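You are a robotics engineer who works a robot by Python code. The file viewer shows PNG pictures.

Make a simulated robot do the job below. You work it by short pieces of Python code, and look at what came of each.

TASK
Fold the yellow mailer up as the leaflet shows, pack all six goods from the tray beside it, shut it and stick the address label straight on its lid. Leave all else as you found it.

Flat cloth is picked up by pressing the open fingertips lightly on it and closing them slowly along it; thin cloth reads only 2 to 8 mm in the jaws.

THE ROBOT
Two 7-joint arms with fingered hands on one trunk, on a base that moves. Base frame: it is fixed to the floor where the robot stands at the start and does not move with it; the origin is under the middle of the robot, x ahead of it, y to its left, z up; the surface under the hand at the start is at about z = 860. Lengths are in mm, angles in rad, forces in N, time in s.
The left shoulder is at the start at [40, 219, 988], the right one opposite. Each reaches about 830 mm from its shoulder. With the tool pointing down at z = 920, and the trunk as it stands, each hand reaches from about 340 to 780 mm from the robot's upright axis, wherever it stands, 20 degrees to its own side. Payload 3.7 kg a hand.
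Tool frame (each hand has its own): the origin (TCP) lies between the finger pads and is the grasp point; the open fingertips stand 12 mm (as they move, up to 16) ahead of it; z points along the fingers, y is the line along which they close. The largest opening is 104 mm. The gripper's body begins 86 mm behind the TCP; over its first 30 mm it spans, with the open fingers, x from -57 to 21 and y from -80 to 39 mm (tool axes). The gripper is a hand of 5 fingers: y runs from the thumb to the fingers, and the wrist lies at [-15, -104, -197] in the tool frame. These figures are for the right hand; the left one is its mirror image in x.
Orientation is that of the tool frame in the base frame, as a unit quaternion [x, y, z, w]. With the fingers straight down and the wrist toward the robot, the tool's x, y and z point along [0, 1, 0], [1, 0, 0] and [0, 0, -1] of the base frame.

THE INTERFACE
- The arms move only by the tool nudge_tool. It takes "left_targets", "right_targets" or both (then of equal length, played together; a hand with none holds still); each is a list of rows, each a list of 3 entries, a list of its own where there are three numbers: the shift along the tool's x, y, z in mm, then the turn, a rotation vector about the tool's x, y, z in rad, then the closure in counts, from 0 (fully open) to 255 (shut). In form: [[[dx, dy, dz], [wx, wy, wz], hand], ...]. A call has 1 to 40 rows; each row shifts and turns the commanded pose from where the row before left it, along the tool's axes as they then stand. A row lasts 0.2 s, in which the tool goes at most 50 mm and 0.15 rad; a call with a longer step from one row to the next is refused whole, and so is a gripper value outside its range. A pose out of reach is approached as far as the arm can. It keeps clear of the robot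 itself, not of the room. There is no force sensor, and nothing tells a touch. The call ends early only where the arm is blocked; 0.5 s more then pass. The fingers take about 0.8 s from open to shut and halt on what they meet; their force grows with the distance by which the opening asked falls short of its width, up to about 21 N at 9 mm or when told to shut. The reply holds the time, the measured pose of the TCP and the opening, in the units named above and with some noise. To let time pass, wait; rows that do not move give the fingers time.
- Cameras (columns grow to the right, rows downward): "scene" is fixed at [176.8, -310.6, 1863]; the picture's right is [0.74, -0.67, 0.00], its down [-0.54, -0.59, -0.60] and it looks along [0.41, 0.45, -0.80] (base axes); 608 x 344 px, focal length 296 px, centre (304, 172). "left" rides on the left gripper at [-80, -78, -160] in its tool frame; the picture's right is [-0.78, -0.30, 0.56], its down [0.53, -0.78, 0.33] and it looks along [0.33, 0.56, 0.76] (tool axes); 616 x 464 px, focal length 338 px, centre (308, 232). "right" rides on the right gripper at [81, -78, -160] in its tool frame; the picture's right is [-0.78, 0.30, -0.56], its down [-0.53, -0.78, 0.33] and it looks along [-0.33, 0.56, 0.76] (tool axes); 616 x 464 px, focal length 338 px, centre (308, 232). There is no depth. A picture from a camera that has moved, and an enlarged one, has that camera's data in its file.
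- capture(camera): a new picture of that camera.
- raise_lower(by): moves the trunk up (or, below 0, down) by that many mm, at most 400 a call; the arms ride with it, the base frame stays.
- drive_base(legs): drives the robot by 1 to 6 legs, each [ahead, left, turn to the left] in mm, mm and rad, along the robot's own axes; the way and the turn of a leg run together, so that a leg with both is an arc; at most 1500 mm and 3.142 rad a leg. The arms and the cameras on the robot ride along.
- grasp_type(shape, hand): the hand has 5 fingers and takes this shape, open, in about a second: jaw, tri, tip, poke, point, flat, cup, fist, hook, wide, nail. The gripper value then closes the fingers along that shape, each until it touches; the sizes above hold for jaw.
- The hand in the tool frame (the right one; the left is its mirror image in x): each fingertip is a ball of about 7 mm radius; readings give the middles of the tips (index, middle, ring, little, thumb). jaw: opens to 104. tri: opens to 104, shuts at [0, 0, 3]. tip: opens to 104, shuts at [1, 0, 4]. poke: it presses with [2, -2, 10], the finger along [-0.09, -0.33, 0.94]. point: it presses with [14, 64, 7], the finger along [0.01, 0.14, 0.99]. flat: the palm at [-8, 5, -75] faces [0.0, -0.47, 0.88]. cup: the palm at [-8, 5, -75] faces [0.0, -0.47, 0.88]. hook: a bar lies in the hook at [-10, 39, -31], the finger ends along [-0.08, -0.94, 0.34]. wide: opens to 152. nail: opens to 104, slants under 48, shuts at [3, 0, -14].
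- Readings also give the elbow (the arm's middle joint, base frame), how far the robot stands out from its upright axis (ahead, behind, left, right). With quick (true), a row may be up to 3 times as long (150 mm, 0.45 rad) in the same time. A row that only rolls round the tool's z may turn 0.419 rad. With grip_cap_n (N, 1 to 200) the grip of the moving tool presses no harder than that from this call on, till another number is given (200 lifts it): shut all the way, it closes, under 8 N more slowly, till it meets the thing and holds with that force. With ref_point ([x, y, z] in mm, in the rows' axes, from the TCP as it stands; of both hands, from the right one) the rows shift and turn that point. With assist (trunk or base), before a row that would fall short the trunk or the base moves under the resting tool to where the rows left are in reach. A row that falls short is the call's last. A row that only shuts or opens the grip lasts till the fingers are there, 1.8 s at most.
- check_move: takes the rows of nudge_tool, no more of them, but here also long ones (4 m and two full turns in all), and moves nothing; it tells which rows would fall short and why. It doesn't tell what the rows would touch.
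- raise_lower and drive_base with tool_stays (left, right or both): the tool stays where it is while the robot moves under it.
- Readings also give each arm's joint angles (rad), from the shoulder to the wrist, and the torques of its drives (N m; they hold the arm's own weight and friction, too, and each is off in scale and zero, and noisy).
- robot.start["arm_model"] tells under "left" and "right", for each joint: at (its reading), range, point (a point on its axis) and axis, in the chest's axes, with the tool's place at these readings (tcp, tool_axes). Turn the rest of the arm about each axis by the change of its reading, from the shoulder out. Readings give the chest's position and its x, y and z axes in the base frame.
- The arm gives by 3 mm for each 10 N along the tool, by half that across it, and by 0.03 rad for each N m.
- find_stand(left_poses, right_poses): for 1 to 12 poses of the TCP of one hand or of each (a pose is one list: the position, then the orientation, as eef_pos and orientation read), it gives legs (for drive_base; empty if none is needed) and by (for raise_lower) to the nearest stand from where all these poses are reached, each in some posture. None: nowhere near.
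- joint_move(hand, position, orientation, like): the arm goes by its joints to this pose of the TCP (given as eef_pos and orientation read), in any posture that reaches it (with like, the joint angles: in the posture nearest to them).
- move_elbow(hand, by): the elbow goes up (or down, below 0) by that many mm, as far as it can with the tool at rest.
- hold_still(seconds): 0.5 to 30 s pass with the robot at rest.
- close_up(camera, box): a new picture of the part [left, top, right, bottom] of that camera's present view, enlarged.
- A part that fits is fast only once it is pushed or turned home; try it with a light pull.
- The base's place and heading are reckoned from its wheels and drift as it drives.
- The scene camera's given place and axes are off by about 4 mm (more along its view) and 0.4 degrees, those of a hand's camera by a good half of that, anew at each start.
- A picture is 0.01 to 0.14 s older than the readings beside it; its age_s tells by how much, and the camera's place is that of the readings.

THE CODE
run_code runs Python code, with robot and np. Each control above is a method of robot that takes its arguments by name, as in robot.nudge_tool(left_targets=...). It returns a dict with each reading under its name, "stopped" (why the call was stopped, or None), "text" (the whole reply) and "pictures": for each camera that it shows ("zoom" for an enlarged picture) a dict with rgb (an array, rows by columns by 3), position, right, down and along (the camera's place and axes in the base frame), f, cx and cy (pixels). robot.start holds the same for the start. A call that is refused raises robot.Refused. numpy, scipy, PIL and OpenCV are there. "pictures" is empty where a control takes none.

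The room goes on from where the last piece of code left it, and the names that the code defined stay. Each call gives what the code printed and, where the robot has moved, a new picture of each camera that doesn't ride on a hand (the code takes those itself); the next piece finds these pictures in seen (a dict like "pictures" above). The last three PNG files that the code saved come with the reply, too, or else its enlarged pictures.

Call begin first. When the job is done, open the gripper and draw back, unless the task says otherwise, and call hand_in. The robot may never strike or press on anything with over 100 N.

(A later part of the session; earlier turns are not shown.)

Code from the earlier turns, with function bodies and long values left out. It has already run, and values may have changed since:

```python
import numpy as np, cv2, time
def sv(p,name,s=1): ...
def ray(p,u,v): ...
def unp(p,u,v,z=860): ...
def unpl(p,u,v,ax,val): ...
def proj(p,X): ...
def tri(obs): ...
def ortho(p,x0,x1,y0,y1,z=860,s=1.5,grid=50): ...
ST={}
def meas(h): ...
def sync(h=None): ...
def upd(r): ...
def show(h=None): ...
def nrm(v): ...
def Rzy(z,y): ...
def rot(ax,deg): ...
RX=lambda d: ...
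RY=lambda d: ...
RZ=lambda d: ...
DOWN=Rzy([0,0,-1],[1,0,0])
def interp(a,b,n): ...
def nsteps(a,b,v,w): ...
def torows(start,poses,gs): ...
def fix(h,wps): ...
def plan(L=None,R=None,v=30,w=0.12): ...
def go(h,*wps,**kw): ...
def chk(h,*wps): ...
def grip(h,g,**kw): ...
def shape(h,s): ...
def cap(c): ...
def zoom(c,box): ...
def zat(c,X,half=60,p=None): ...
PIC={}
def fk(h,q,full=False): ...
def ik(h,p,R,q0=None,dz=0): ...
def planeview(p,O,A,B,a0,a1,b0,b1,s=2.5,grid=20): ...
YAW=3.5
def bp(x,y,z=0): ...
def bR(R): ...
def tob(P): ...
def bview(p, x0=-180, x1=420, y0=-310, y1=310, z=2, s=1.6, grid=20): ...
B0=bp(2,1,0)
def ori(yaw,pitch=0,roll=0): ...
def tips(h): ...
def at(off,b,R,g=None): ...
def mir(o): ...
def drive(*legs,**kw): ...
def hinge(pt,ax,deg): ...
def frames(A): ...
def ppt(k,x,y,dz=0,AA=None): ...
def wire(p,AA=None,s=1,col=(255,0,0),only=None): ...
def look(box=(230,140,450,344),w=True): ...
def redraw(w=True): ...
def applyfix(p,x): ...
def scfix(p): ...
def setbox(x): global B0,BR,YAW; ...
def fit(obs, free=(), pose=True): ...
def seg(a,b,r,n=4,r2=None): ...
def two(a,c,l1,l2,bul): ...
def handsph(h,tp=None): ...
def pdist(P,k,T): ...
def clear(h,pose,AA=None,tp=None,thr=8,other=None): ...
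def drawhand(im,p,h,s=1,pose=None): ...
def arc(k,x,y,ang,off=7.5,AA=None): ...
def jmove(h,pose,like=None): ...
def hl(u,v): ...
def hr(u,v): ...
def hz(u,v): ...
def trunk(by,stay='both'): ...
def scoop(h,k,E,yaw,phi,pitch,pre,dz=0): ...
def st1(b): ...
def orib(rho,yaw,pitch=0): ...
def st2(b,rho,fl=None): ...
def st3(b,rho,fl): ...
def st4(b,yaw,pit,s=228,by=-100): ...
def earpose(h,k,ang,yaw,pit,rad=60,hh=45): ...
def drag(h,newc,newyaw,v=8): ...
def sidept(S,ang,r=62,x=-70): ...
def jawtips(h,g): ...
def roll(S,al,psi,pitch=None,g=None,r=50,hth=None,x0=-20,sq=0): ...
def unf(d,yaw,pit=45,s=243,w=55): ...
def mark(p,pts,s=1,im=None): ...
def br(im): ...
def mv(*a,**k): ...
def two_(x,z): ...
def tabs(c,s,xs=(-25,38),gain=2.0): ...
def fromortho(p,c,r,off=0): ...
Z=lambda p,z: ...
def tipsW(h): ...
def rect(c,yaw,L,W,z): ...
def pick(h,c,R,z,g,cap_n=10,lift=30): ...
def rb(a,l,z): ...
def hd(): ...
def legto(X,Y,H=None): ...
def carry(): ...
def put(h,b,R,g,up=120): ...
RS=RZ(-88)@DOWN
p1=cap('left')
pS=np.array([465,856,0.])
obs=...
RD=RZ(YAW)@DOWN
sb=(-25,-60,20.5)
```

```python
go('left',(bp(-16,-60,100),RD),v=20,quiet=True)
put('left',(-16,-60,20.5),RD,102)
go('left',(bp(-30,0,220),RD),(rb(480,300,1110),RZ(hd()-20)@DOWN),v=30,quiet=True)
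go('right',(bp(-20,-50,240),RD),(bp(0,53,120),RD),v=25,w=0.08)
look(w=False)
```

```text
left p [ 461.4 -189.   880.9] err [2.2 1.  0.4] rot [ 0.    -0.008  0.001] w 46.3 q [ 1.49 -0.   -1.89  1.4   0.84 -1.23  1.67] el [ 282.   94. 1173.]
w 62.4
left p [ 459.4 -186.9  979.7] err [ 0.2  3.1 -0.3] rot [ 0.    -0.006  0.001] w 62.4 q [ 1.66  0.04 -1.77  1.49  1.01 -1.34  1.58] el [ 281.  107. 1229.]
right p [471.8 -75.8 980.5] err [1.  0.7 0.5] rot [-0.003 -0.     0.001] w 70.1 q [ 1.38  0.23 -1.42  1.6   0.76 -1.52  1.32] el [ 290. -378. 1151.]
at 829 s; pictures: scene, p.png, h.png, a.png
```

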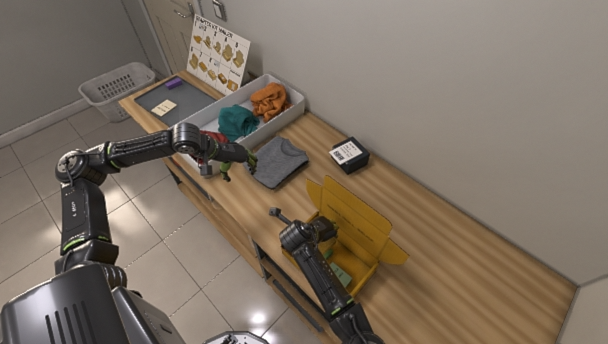

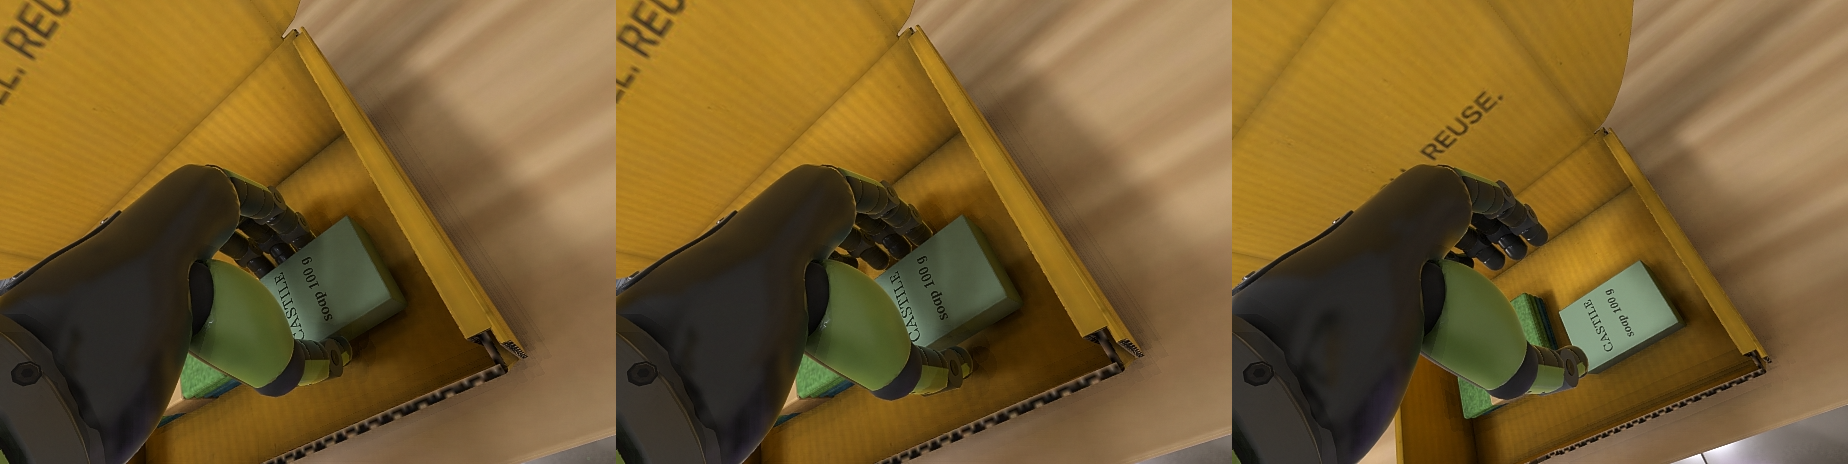

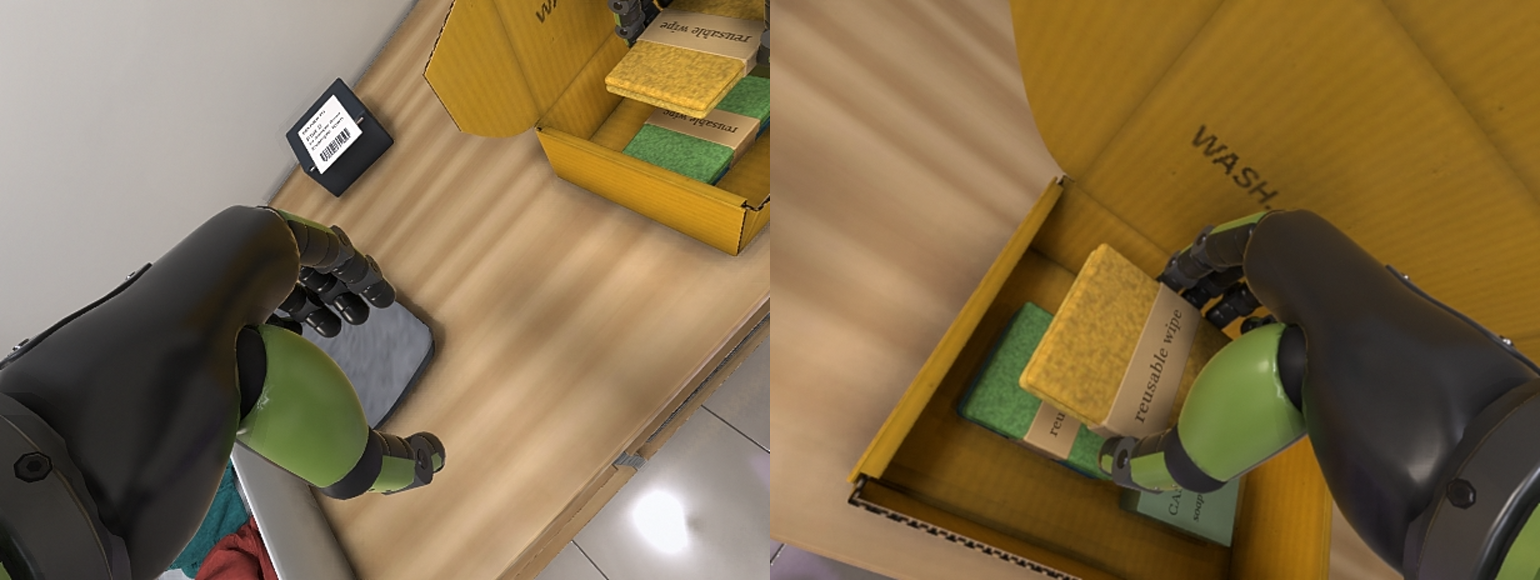

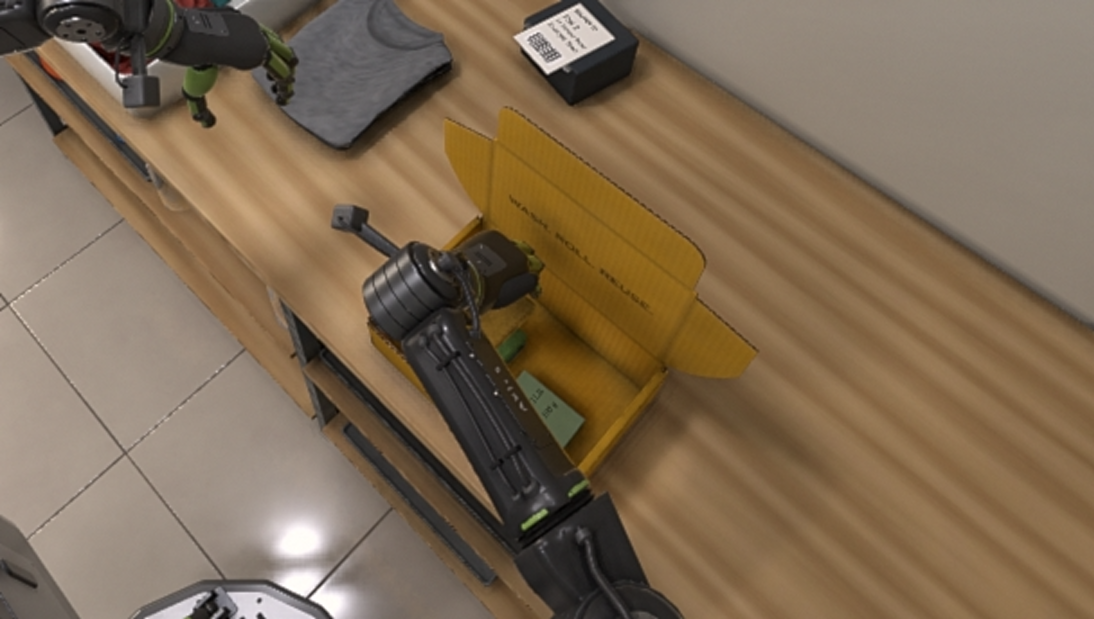

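```python
put('right',(0,53,46),RD,35)
go('right',(bp(-30,0,220),RD),v=30,quiet=True)
carry()
look(w=False)
drive(legto(-90,975))
pl=cap('left');pr=cap('right')
sv(np.hstack([ortho(pl,340,700,860,1200,z=876,s=2),ortho(pr,340,700,860,1200,z=876,s=2)]),'b.png')
```

```text
right p [472.1 -76.3 905.4] err [ 1.3  0.2 -0.6] rot [-0.004 -0.001  0.001] w 70.1 q [ 1.27  0.23 -1.5   1.55  0.65 -1.4   1.36] el [ 282. -377. 1113.]
w 89.3
right p [470.3 -76.4 978.9] err [-0.5  0.1 -1.1] rot [-0.004 -0.001  0.001] w 88.9 q [ 1.39  0.23 -1.43  1.6   0.77 -1.52  1.32] el [ 289. -377. 1151.]
left p [ 407.9   93.3 1108.2] err [ 0.3  2.7 -1.8] rot [ 0.     0.    -0.001] w 62.4 q [ 1.88  1.02 -1.6   2.02  1.41 -1.2   0.71] el [ 131.  369. 1261.]
right p [ 421.3 -287.6 1110.9] err [1.6 1.6 0.9] rot [ 0.     0.    -0.001] w 88.9 q [ 1.47  0.94 -1.09  2.01  1.28 -1.46  0.67] el [ 188. -575. 1194.]
base [-88.1, 972.4, 0.027]
at 844 s; pictures: scene, h.png, a.png, b.png
```

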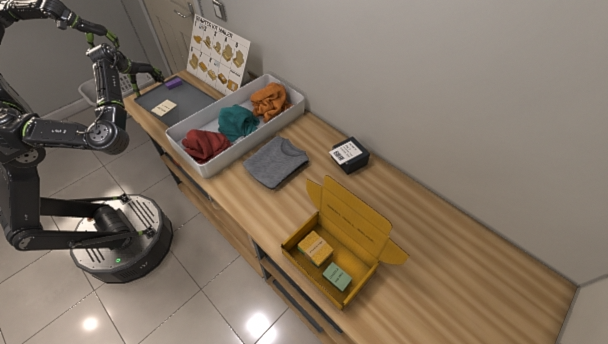

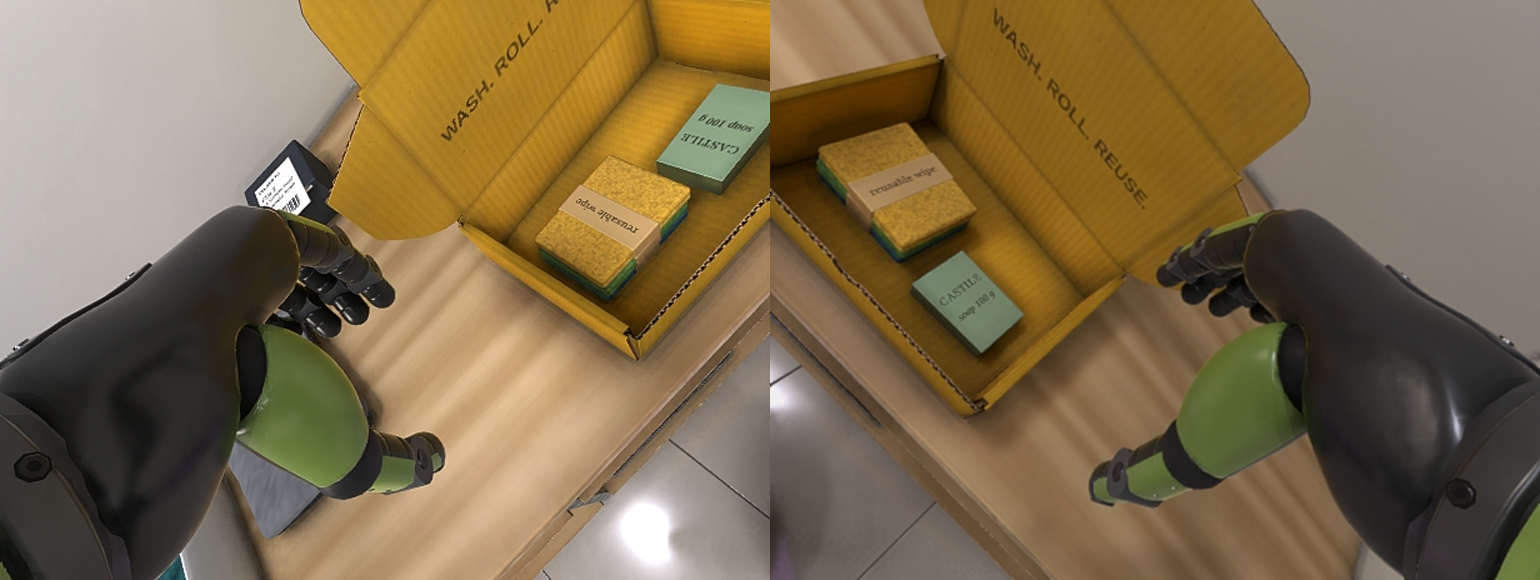

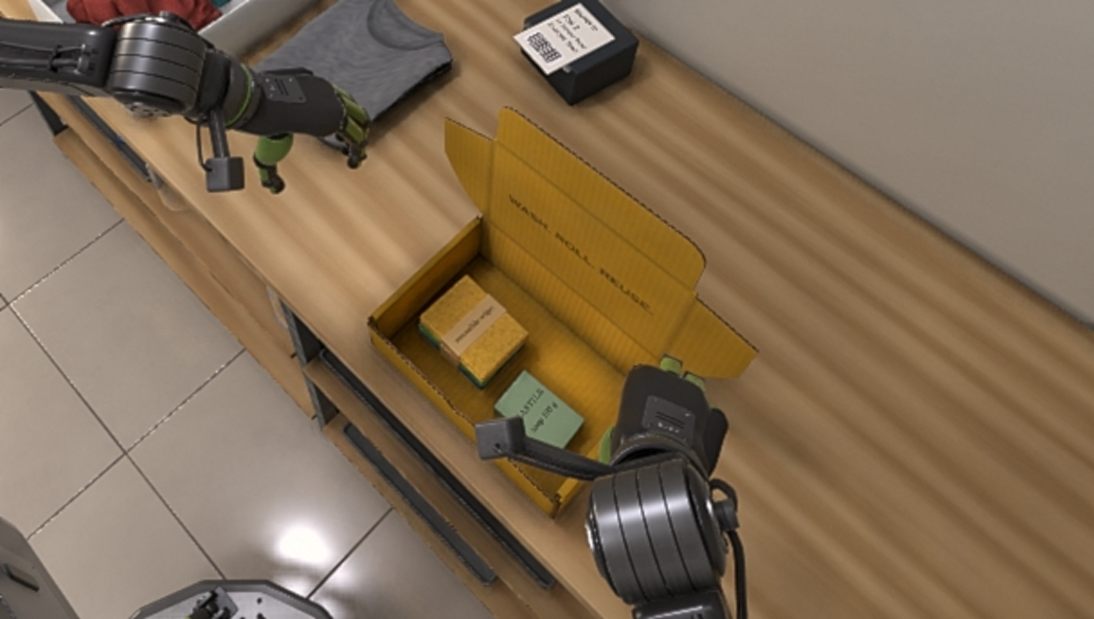

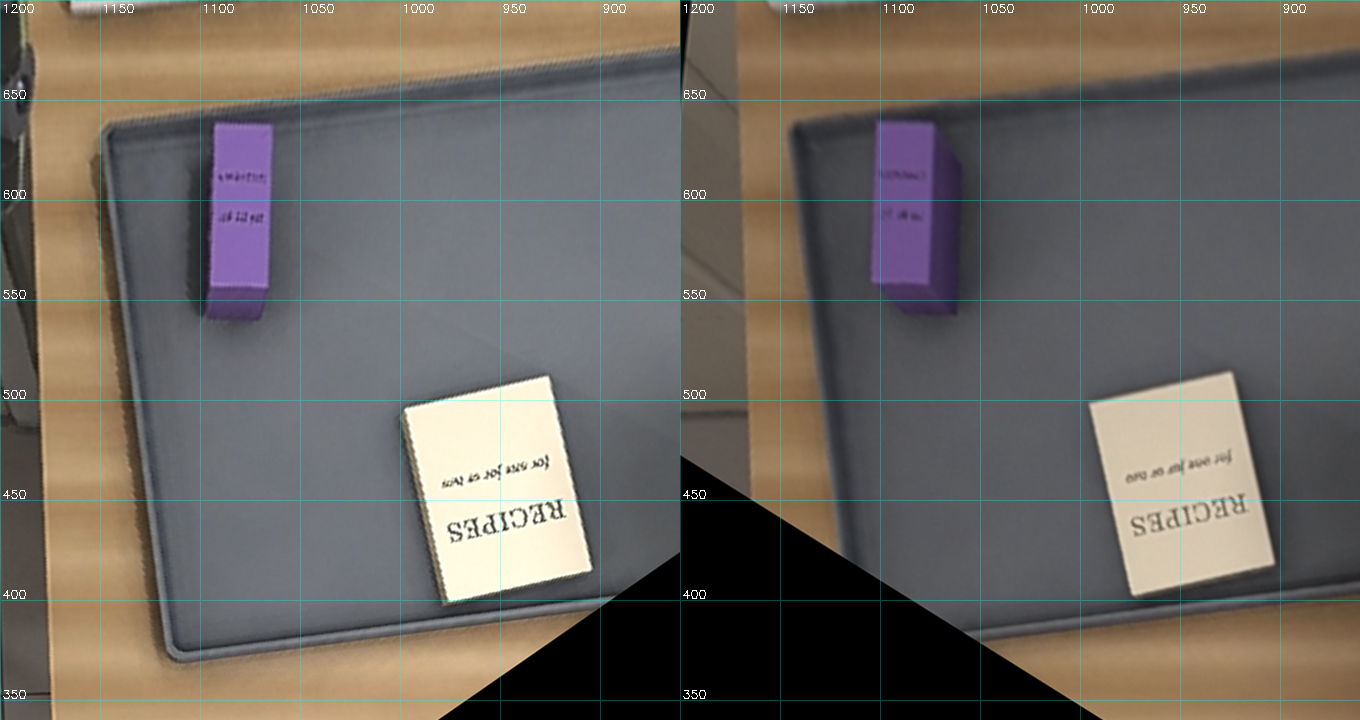

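```python
tp=np.array([[-6,23,4],[11,23,4],[27,23,0],[42,20,-12],[0,-24,3]],float)
for pit in (0,8,12,16):
    for bx in (42,48): print(pit,bx,clear('left',(bp(bx,-58,21),RZ(YAW)@RY(-pit)@DOWN),tp=tp,thr=12,other=(bp(0,-900,300),RD)))
pK=np.array([458.5,950,0.]);RK=RZ(102)@DOWN
go('left',(rb(480,340,1110),RZ(hd()-20)@DOWN),v=30,quiet=True)
print(chk('right',(Z(pK,1070)-[0,60,0],RK),(Z(pK,1000),RK),(Z(pK,874),RK)))
go('right',(Z(pK,1070)-[0,60,0],RK,42),(Z(pK,1000),RK),(Z(pK,925),RK),v=28)
p1=cap('right')
sv(mark(p1,rect(pK,12,98,73,873),1.6),'a.png')
z1=zat('right',Z(pK,870)+[-45,-25,0],70);sv(z1,'b.png',1.5)
```

```text
0 42 base:f08 b:f3-9 lid:f1-6 table:f010
0 48 base:f08 b:f2-8 lid:f0-9 table:f010
8 42 base:thumb5 b:f2-6 lid:f3-1 table:thumb8
8 48 base:thumb5 b:f3-9 lid:f2-5 table:thumb8
12 42 base:thumb4 b:f2-3 lid:f31 table:thumb6
12 48 base:thumb4 b:f2-9 lid:f3-5 table:thumb6
16 42 base:thumb2 b:f21 lid:f24 table:thumb5
16 48 base:thumb2 b:f2-5 lid:f3-1 table:thumb5
every row is in reach
right fingertips at the last pose, as now bent (base frame): [[442.0, 1002.0, 870.0], [459.0, 1005.0, 870.0], [476.0, 1009.0, 874.0], [490.0, 1012.0, 890.0], [470.0, 900.0, 871.0]]
right p [456.7 951.7 925.5] err [-1.8  1.7  0.5] rot [-0.006 -0.003  0.003] w 85.0 q [ 1.23  0.32 -1.17  1.06  1.72 -1.36 -1.14] el [ 253.  681. 1109.]
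at 850 s; pictures: scene, a.png, b.png
```

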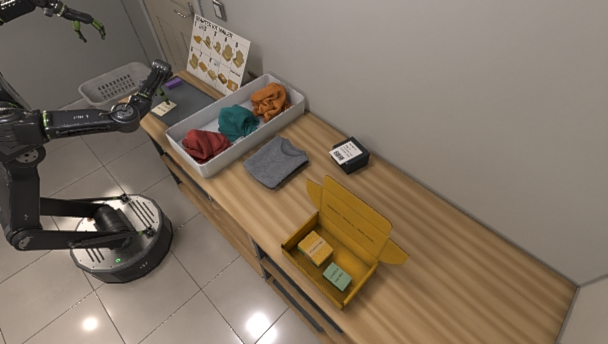

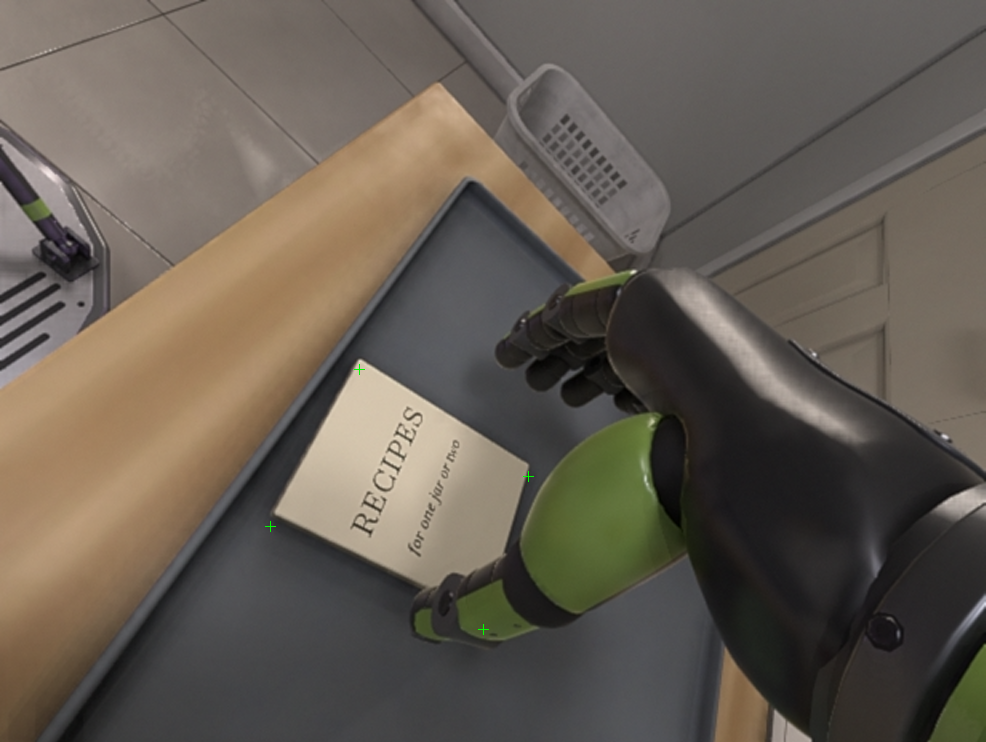

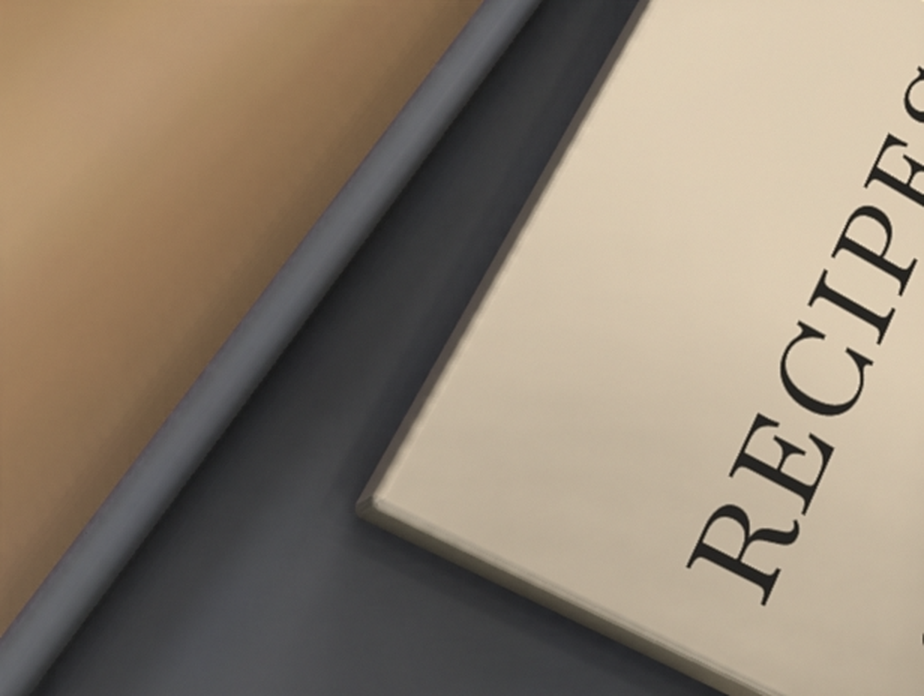

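```python
pK=np.array([458,953,0.])
pick('right',pK,RK,873.5,42,cap_n=10)
```

```text
right p [458.2 954.4 875.7] err [-0.2  2.7  2.2] rot [ 0.002 -0.004  0.003] w 84.9 q [ 1.15  0.27 -1.17  0.96  1.69 -1.31 -1.24] el [ 245.  694. 1087.]
w 69.7 [[444.3, 995.0, 872.6], [461.0, 999.0, 873.7], [476.9, 1002.3, 878.2], [492.1, 1000.1, 888.3], [468.0, 912.1, 873.6]]
right p [459.8 952.3 903.8] err [1.4 0.6 0.3] rot [-0.008 -0.005  0.001] w 69.0 q [ 1.19  0.29 -1.15  1.01  1.69 -1.35 -1.18] el [ 248.  691. 1099.]
at 854 s; pictures: scene, a.png
```

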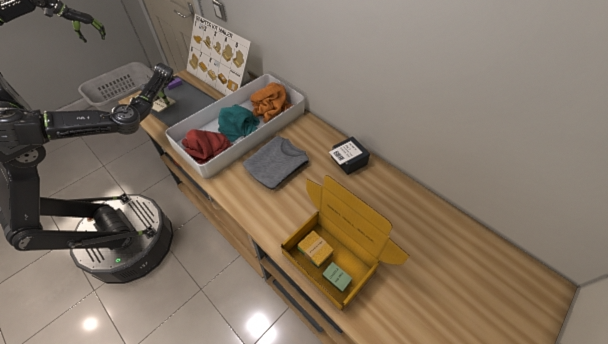

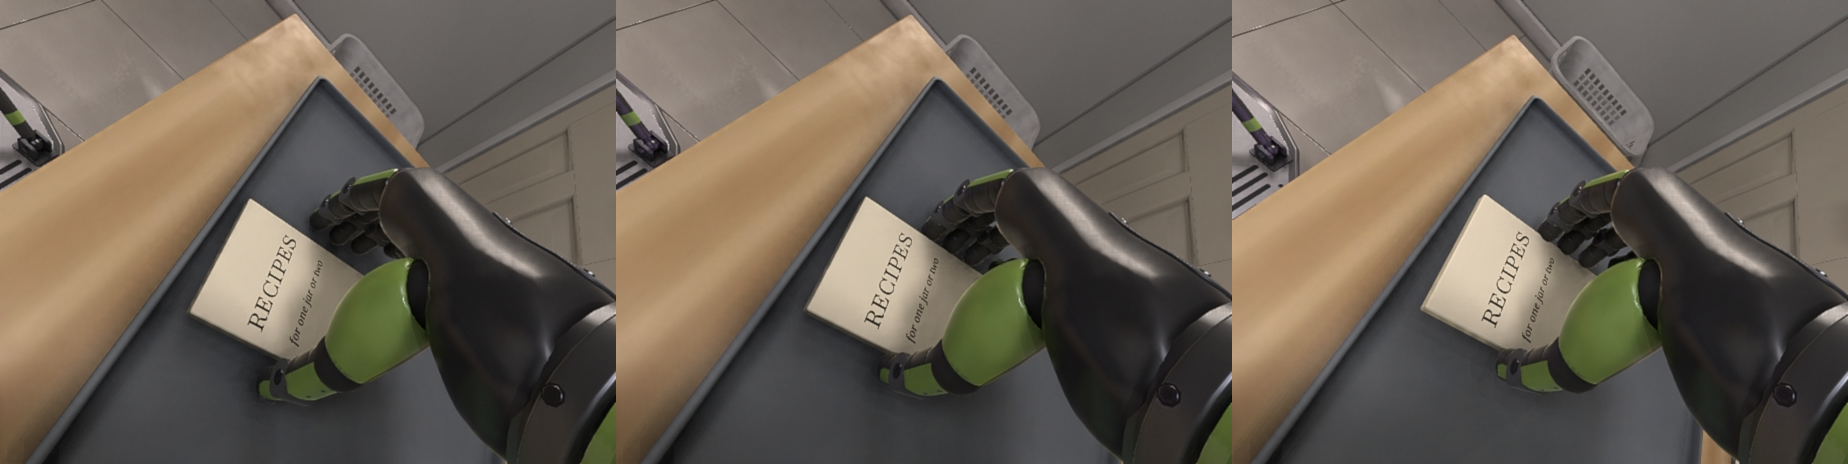

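```python
go('right',(Z(pK,1000),RK),(Z(pK,1090)-[0,60,0],RK),v=20,quiet=True)
go('right',(rb(480,-220,1110),RZ(hd()+20)@DOWN),v=22,w=0.08)
pP=np.array([588,1081.5,0.]);RP=RZ(-91.5)@DOWN
print(chk('left',(Z(pP,1070)+[-40,40,0],RP),(Z(pP,1000),RP),(Z(pP,881),RP)))
p2=cap('right');sv(p2,'b.png',1.3)
print(ik('left',Z(pP,881),RP,q0=[1.11,0.49,-1.2,1.29,1.54,-1.06,-0.69]))
```

```text
right p [ 398.6  767.  1111. ] err [0.9 1.6 1. ] rot [-0.004  0.001  0.004] w 69.0 q [ 1.42  1.03 -1.04  2.01  1.3  -1.43  0.58] el [ 143.  498. 1198.]
left hand would fall short: row 1, 2, 3 (row 1: the arm is stretched; short by 10.0 mm and 0.052 rad; no clear posture reaches the last pose from here; it does with the base 100.0 mm ahead and 0.0 to the left and the trunk moved by -150.0; with assist the robot looks for a place from which the rows are in reach)
left fingertips at the last pose, as now bent (base frame): [[582.0, 1045.0, 877.0], [599.0, 1044.0, 877.0], [615.0, 1043.0, 881.0], [630.0, 1041.0, 893.0], [590.0, 1122.0, 878.0]]
(array([ 1.337,  0.018, -1.179,  0.131,  1.81 , -1.245, -1.664]), np.float64(41.16122320563118))
at 861 s; pictures: scene, b.png
```

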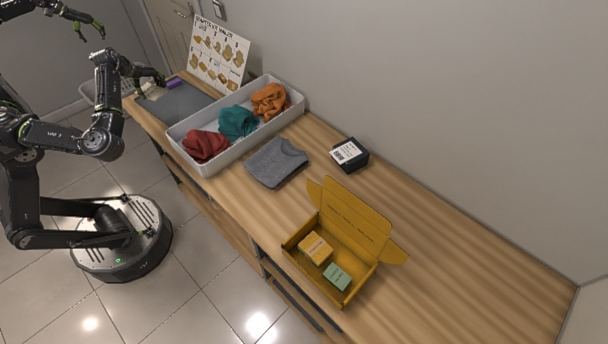

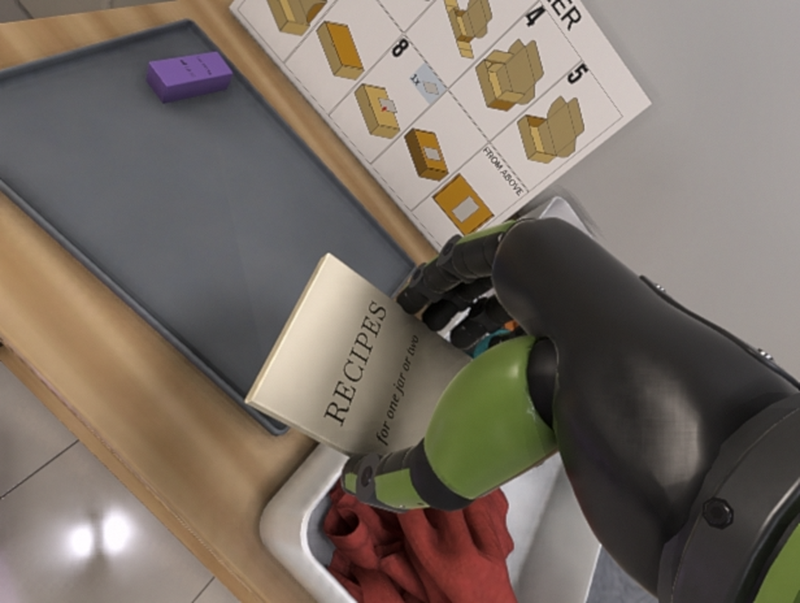

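```python
drive([95,0,0])
t=chk('left',(Z(pP,1070)+[-40,40,0],RP),(Z(pP,1000),RP),(Z(pP,881),RP));print(t)
if 'every row' in t:
    go('left',(Z(pP,1070)+[-40,40,0],RP,135),(Z(pP,1000),RP),(Z(pP,945),RP),v=28)
    p1=cap('left');sv(mark(p1,rect(pP,-1.5,80,28,890),1.6),'a.png')
```

```text
base [9.9, 975.9, 0.023]
every row is in reach
left fingertips at the last pose, as now bent (base frame): [[581.0, 1044.0, 877.0], [598.0, 1042.0, 877.0], [614.0, 1042.0, 881.0], [628.0, 1040.0, 893.0], [589.0, 1121.0, 878.0]]
left p [ 587.5 1081.4  944.4] err [-0.5 -0.1 -0.6] rot [0.004 0.002 0.004] w 48.7 q [ 1.42  0.4  -1.48  0.94  2.04 -1.24 -1.21] el [ 338. 1309. 1163.]
at 867 s; pictures: scene, a.png
```

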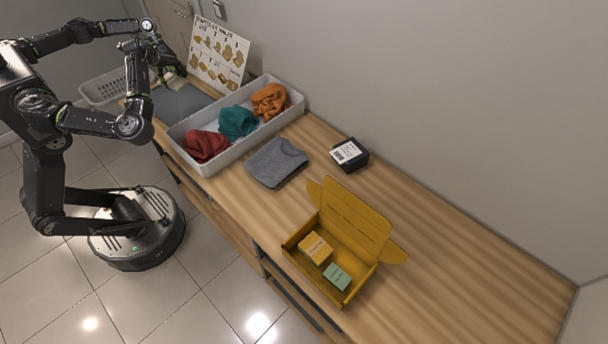

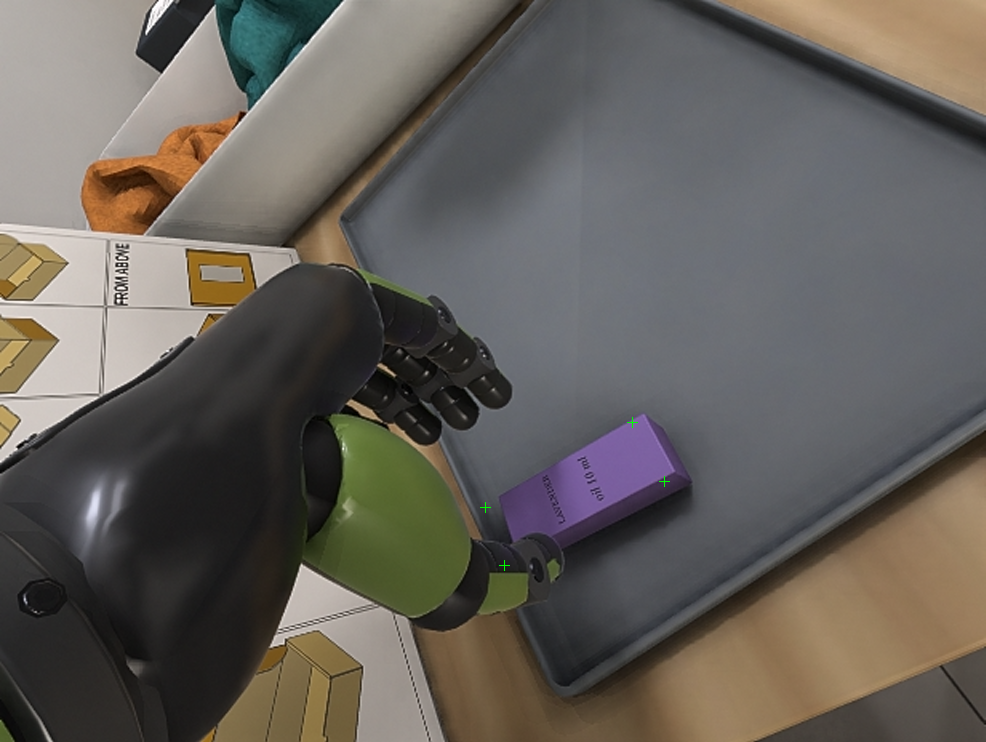

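```python
print(unp(p1,645/1.6,414/1.6,890),unp(p1,676/1.6,473/1.6,890),unp(p1,499/1.6,495/1.6,890))
pP=np.array([579,1080,0.])
pick('left',pP,RP,882,135,cap_n=10)
assert 20<ST['left_width']<33
go('left',(Z(pP,1000),RP),(Z(pP,1090)+[-60,40,0],RP),v=25,quiet=True)
carry()
drive([-80,0,0])
drive(legto(-60,-135))
show();look()
```

```text
[ 541.52  1068.099  890.   ] [ 542.68  1095.726  890.   ] [ 618.859 1064.571  890.   ]
left p [ 579.6 1080.2  882.2] err [0.6 0.1 0.2] rot [0.004 0.002 0.002] w 48.7 q [ 1.31  0.39 -1.49  0.91  2.01 -1.16 -1.28] el [ 333. 1305. 1132.]
w 22.9 [[573.5, 1063.6, 878.8], [590.6, 1063.4, 877.8], [607.3, 1064.0, 881.5], [622.6, 1065.9, 894.3], [579.4, 1102.3, 879.5]]
left p [ 579.8 1080.1  912.7] err [0.8 0.  0.7] rot [ 0.004 -0.     0.002] w 20.9 q [ 1.39  0.42 -1.52  0.97  2.05 -1.18 -1.23] el [ 333. 1313. 1150.]
left p [ 485.5 1176.2 1109.9] err [ 0.3 -0.7 -0.1] rot [ 0.     0.003 -0.001] w 20.9 q [ 1.92  1.   -1.65  2.01  1.43 -1.19  0.72] el [ 216. 1455. 1268.]
right p [ 492.6  796.7 1109.2] err [-1.3 -0.3 -0.8] rot [-0.004  0.001  0.005] w 68.0 q [ 1.46  0.94 -1.06  2.01  1.28 -1.48  0.66] el [ 259.  517. 1193.]
base [-72.9, 973.0, 0.03]
base [-70.0, -106.7, 0.005]
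left p [ 411.6   90.3 1109.6] err [0. 0. 0.] rot [0. 0. 0.] w 20.5 q [ 1.92  1.   -1.65  2.01  1.43 -1.19  0.72] el [ 146.  373. 1268.]
right p [ 413.  -288.7 1109.4] err [0. 0. 0.] rot [0. 0. 0.] w 67.0 q [ 1.45  0.95 -1.06  2.02  1.28 -1.47  0.66] el [ 175. -568. 1191.]
at 887 s; pictures: scene, h.png, a.png
```

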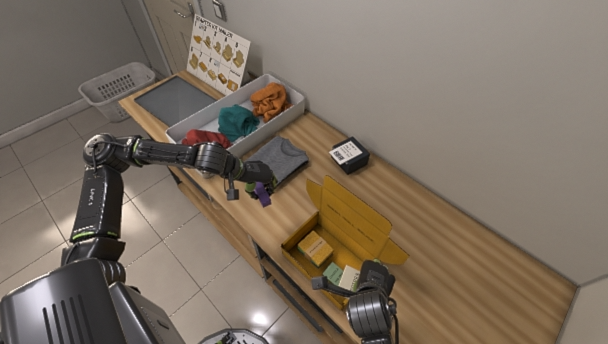

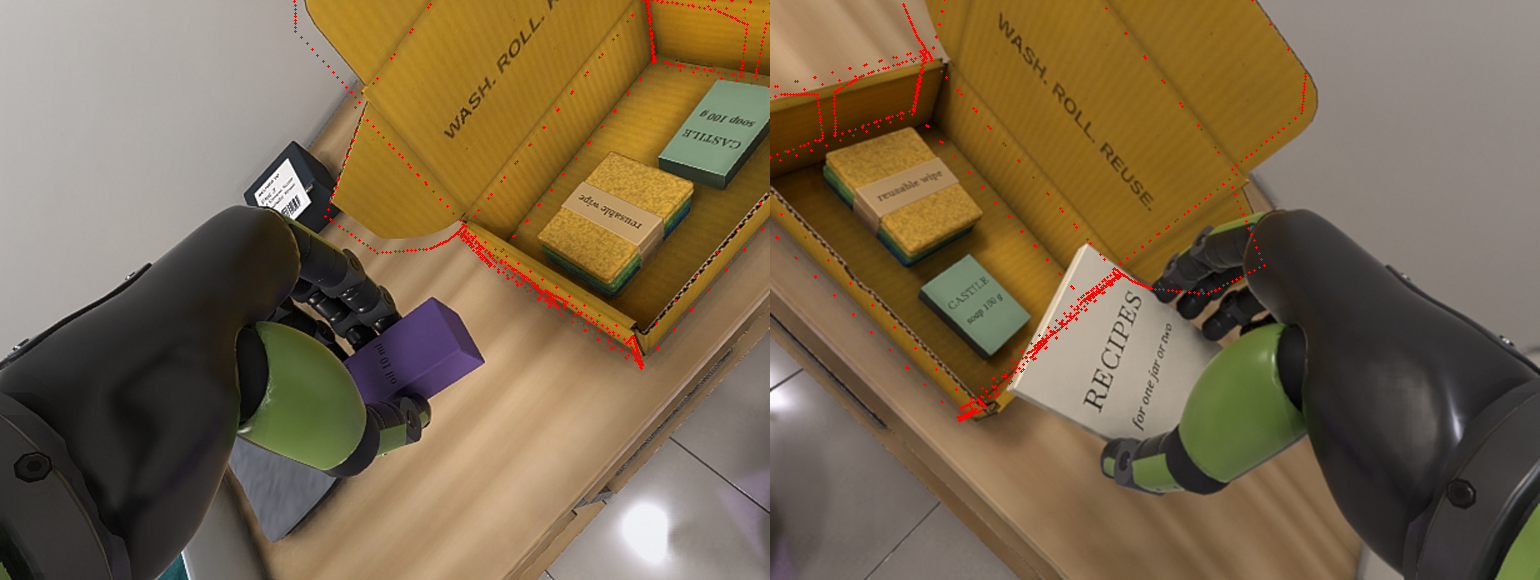

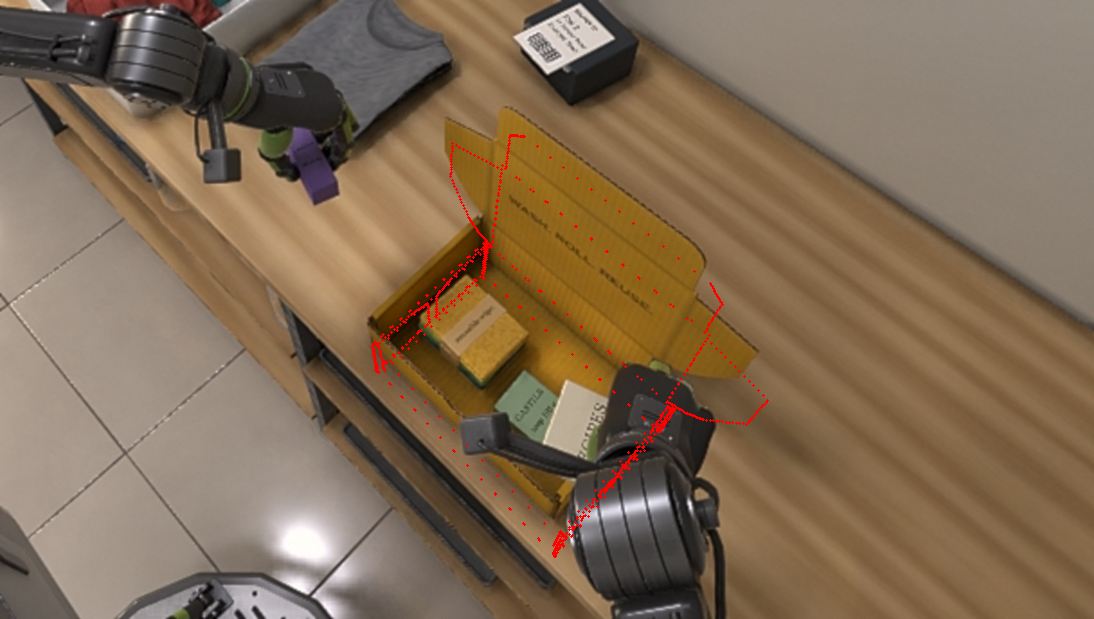

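```python
obs=[hl(643,353)+('sL',-87.5,212.5),hl(656,58)+('base',84,-124),hl(362,94)+('lid',335,123.5),
     hr(985,420)+('sR',-87.5,-212.5),hr(932,122)+('base',84,124),hr(1246,184)+('lid',335,-123.5)]
fit(obs,free=[],pose=True); print(B0,YAW)
RD=RZ(YAW)@DOWN
go('left',(rb(480,300,1110),RZ(hd()-20)@DOWN),v=25,quiet=True)
go('right',(bp(-20,-50,240),RD),(bp(0,52,110),RD),v=20,w=0.06)
look(w=False)
```

```text
fit [ 471.6 -137.1] 1.71 {} res [ -3.7 -10.7   2.7   3.6   1.5   2.6   0.2  -0.3  -7.7   1.7  -2.8   1.3]
[ 471.632 -137.051  860.   ] 1.7091771056173106
right p [468.2 -86.5 970.8] err [-1.9 -1.4  0.8] rot [-0.003  0.003  0.001] w 66.5 q [ 1.34  0.27 -1.4   1.63  0.73 -1.52  1.29] el [ 278. -383. 1137.]
at 892 s; pictures: scene, h.png, a.png
```

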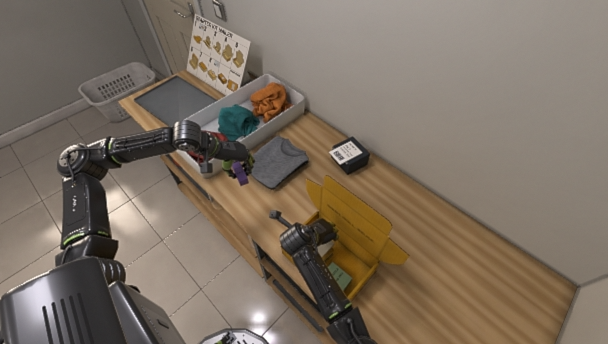

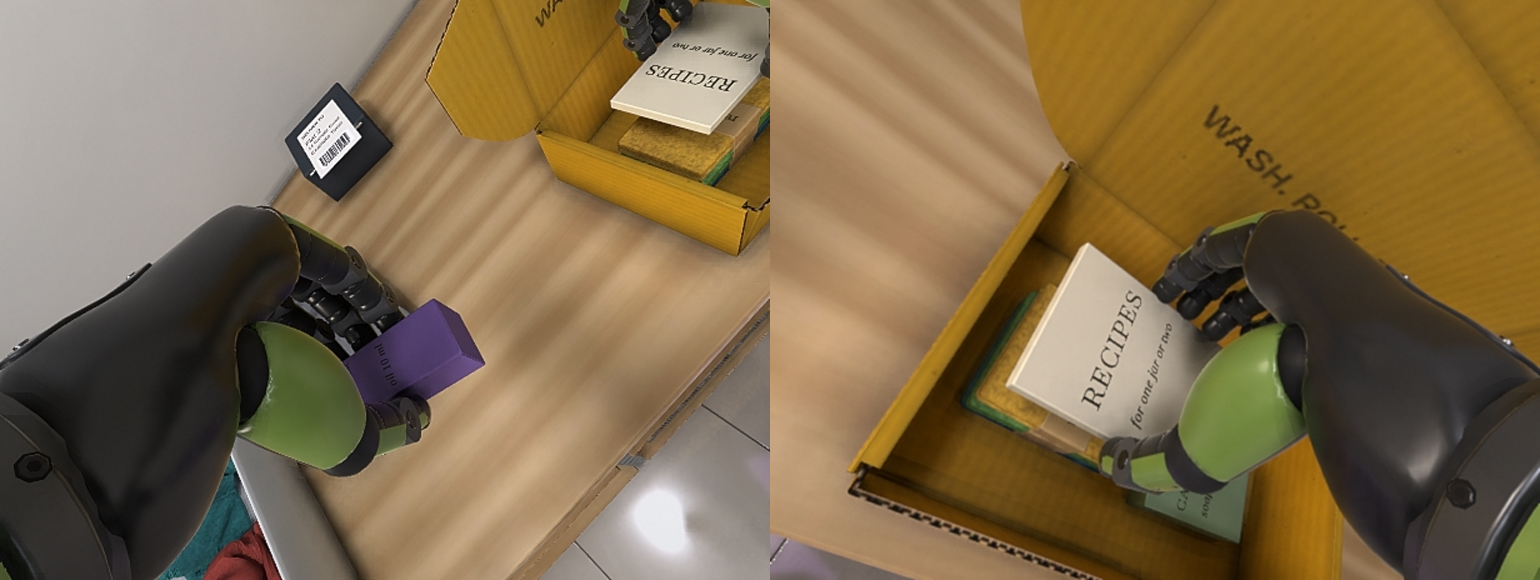

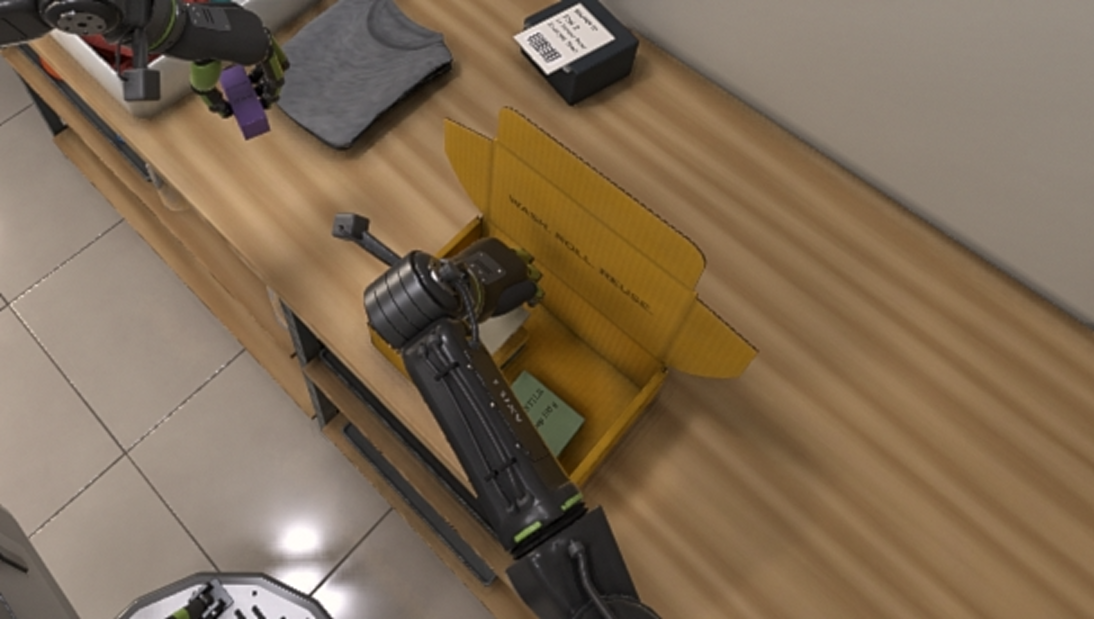

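```python
put('right',(0,49,57.5),RD,42)
go('right',(bp(-30,0,220),RD),(rb(480,-340,1110),RZ(hd()+20)@DOWN),v=30,quiet=True)
go('left',(bp(-25,-10,230),RD),(bp(-14,-60,100),RD),v=25,w=0.08)
look(w=False)
p=PIC['l'];print([tob(unp(p,u/1.25,v/1.25,887)).round() for u,v in ((500,300),)])
sv(mark(p,[bp(-16+a*27,-60+b*41,27) for a in(1,-1) for b in(1,-1)],1.5),'a.png')
```

```text
right p [470.8 -87.8 925.2] err [0.6 0.3 7.7] rot [ 0.002 -0.013  0.004] w 64.4 q [ 1.26  0.27 -1.44  1.6   0.64 -1.44  1.31] el [ 272. -389. 1113.]
w 83.8
right p [470.7 -89.5 981.9] err [ 0.5 -1.4  1.9] rot [-0.003  0.003  0.004] w 83.4 q [ 1.35  0.27 -1.37  1.64  0.75 -1.53  1.27] el [ 280. -389. 1143.]
left p [ 459.2 -197.5  958.8] err [-0.2 -0.1 -1.2] rot [ 0.004 -0.004 -0.007] w 20.2 q [ 1.67 -0.02 -1.84  1.44  1.03 -1.29  1.62] el [ 284.   96. 1227.]
[array([  22., -106.,   27.])]
at 907 s; pictures: scene, p.png, h.png, a.png
```

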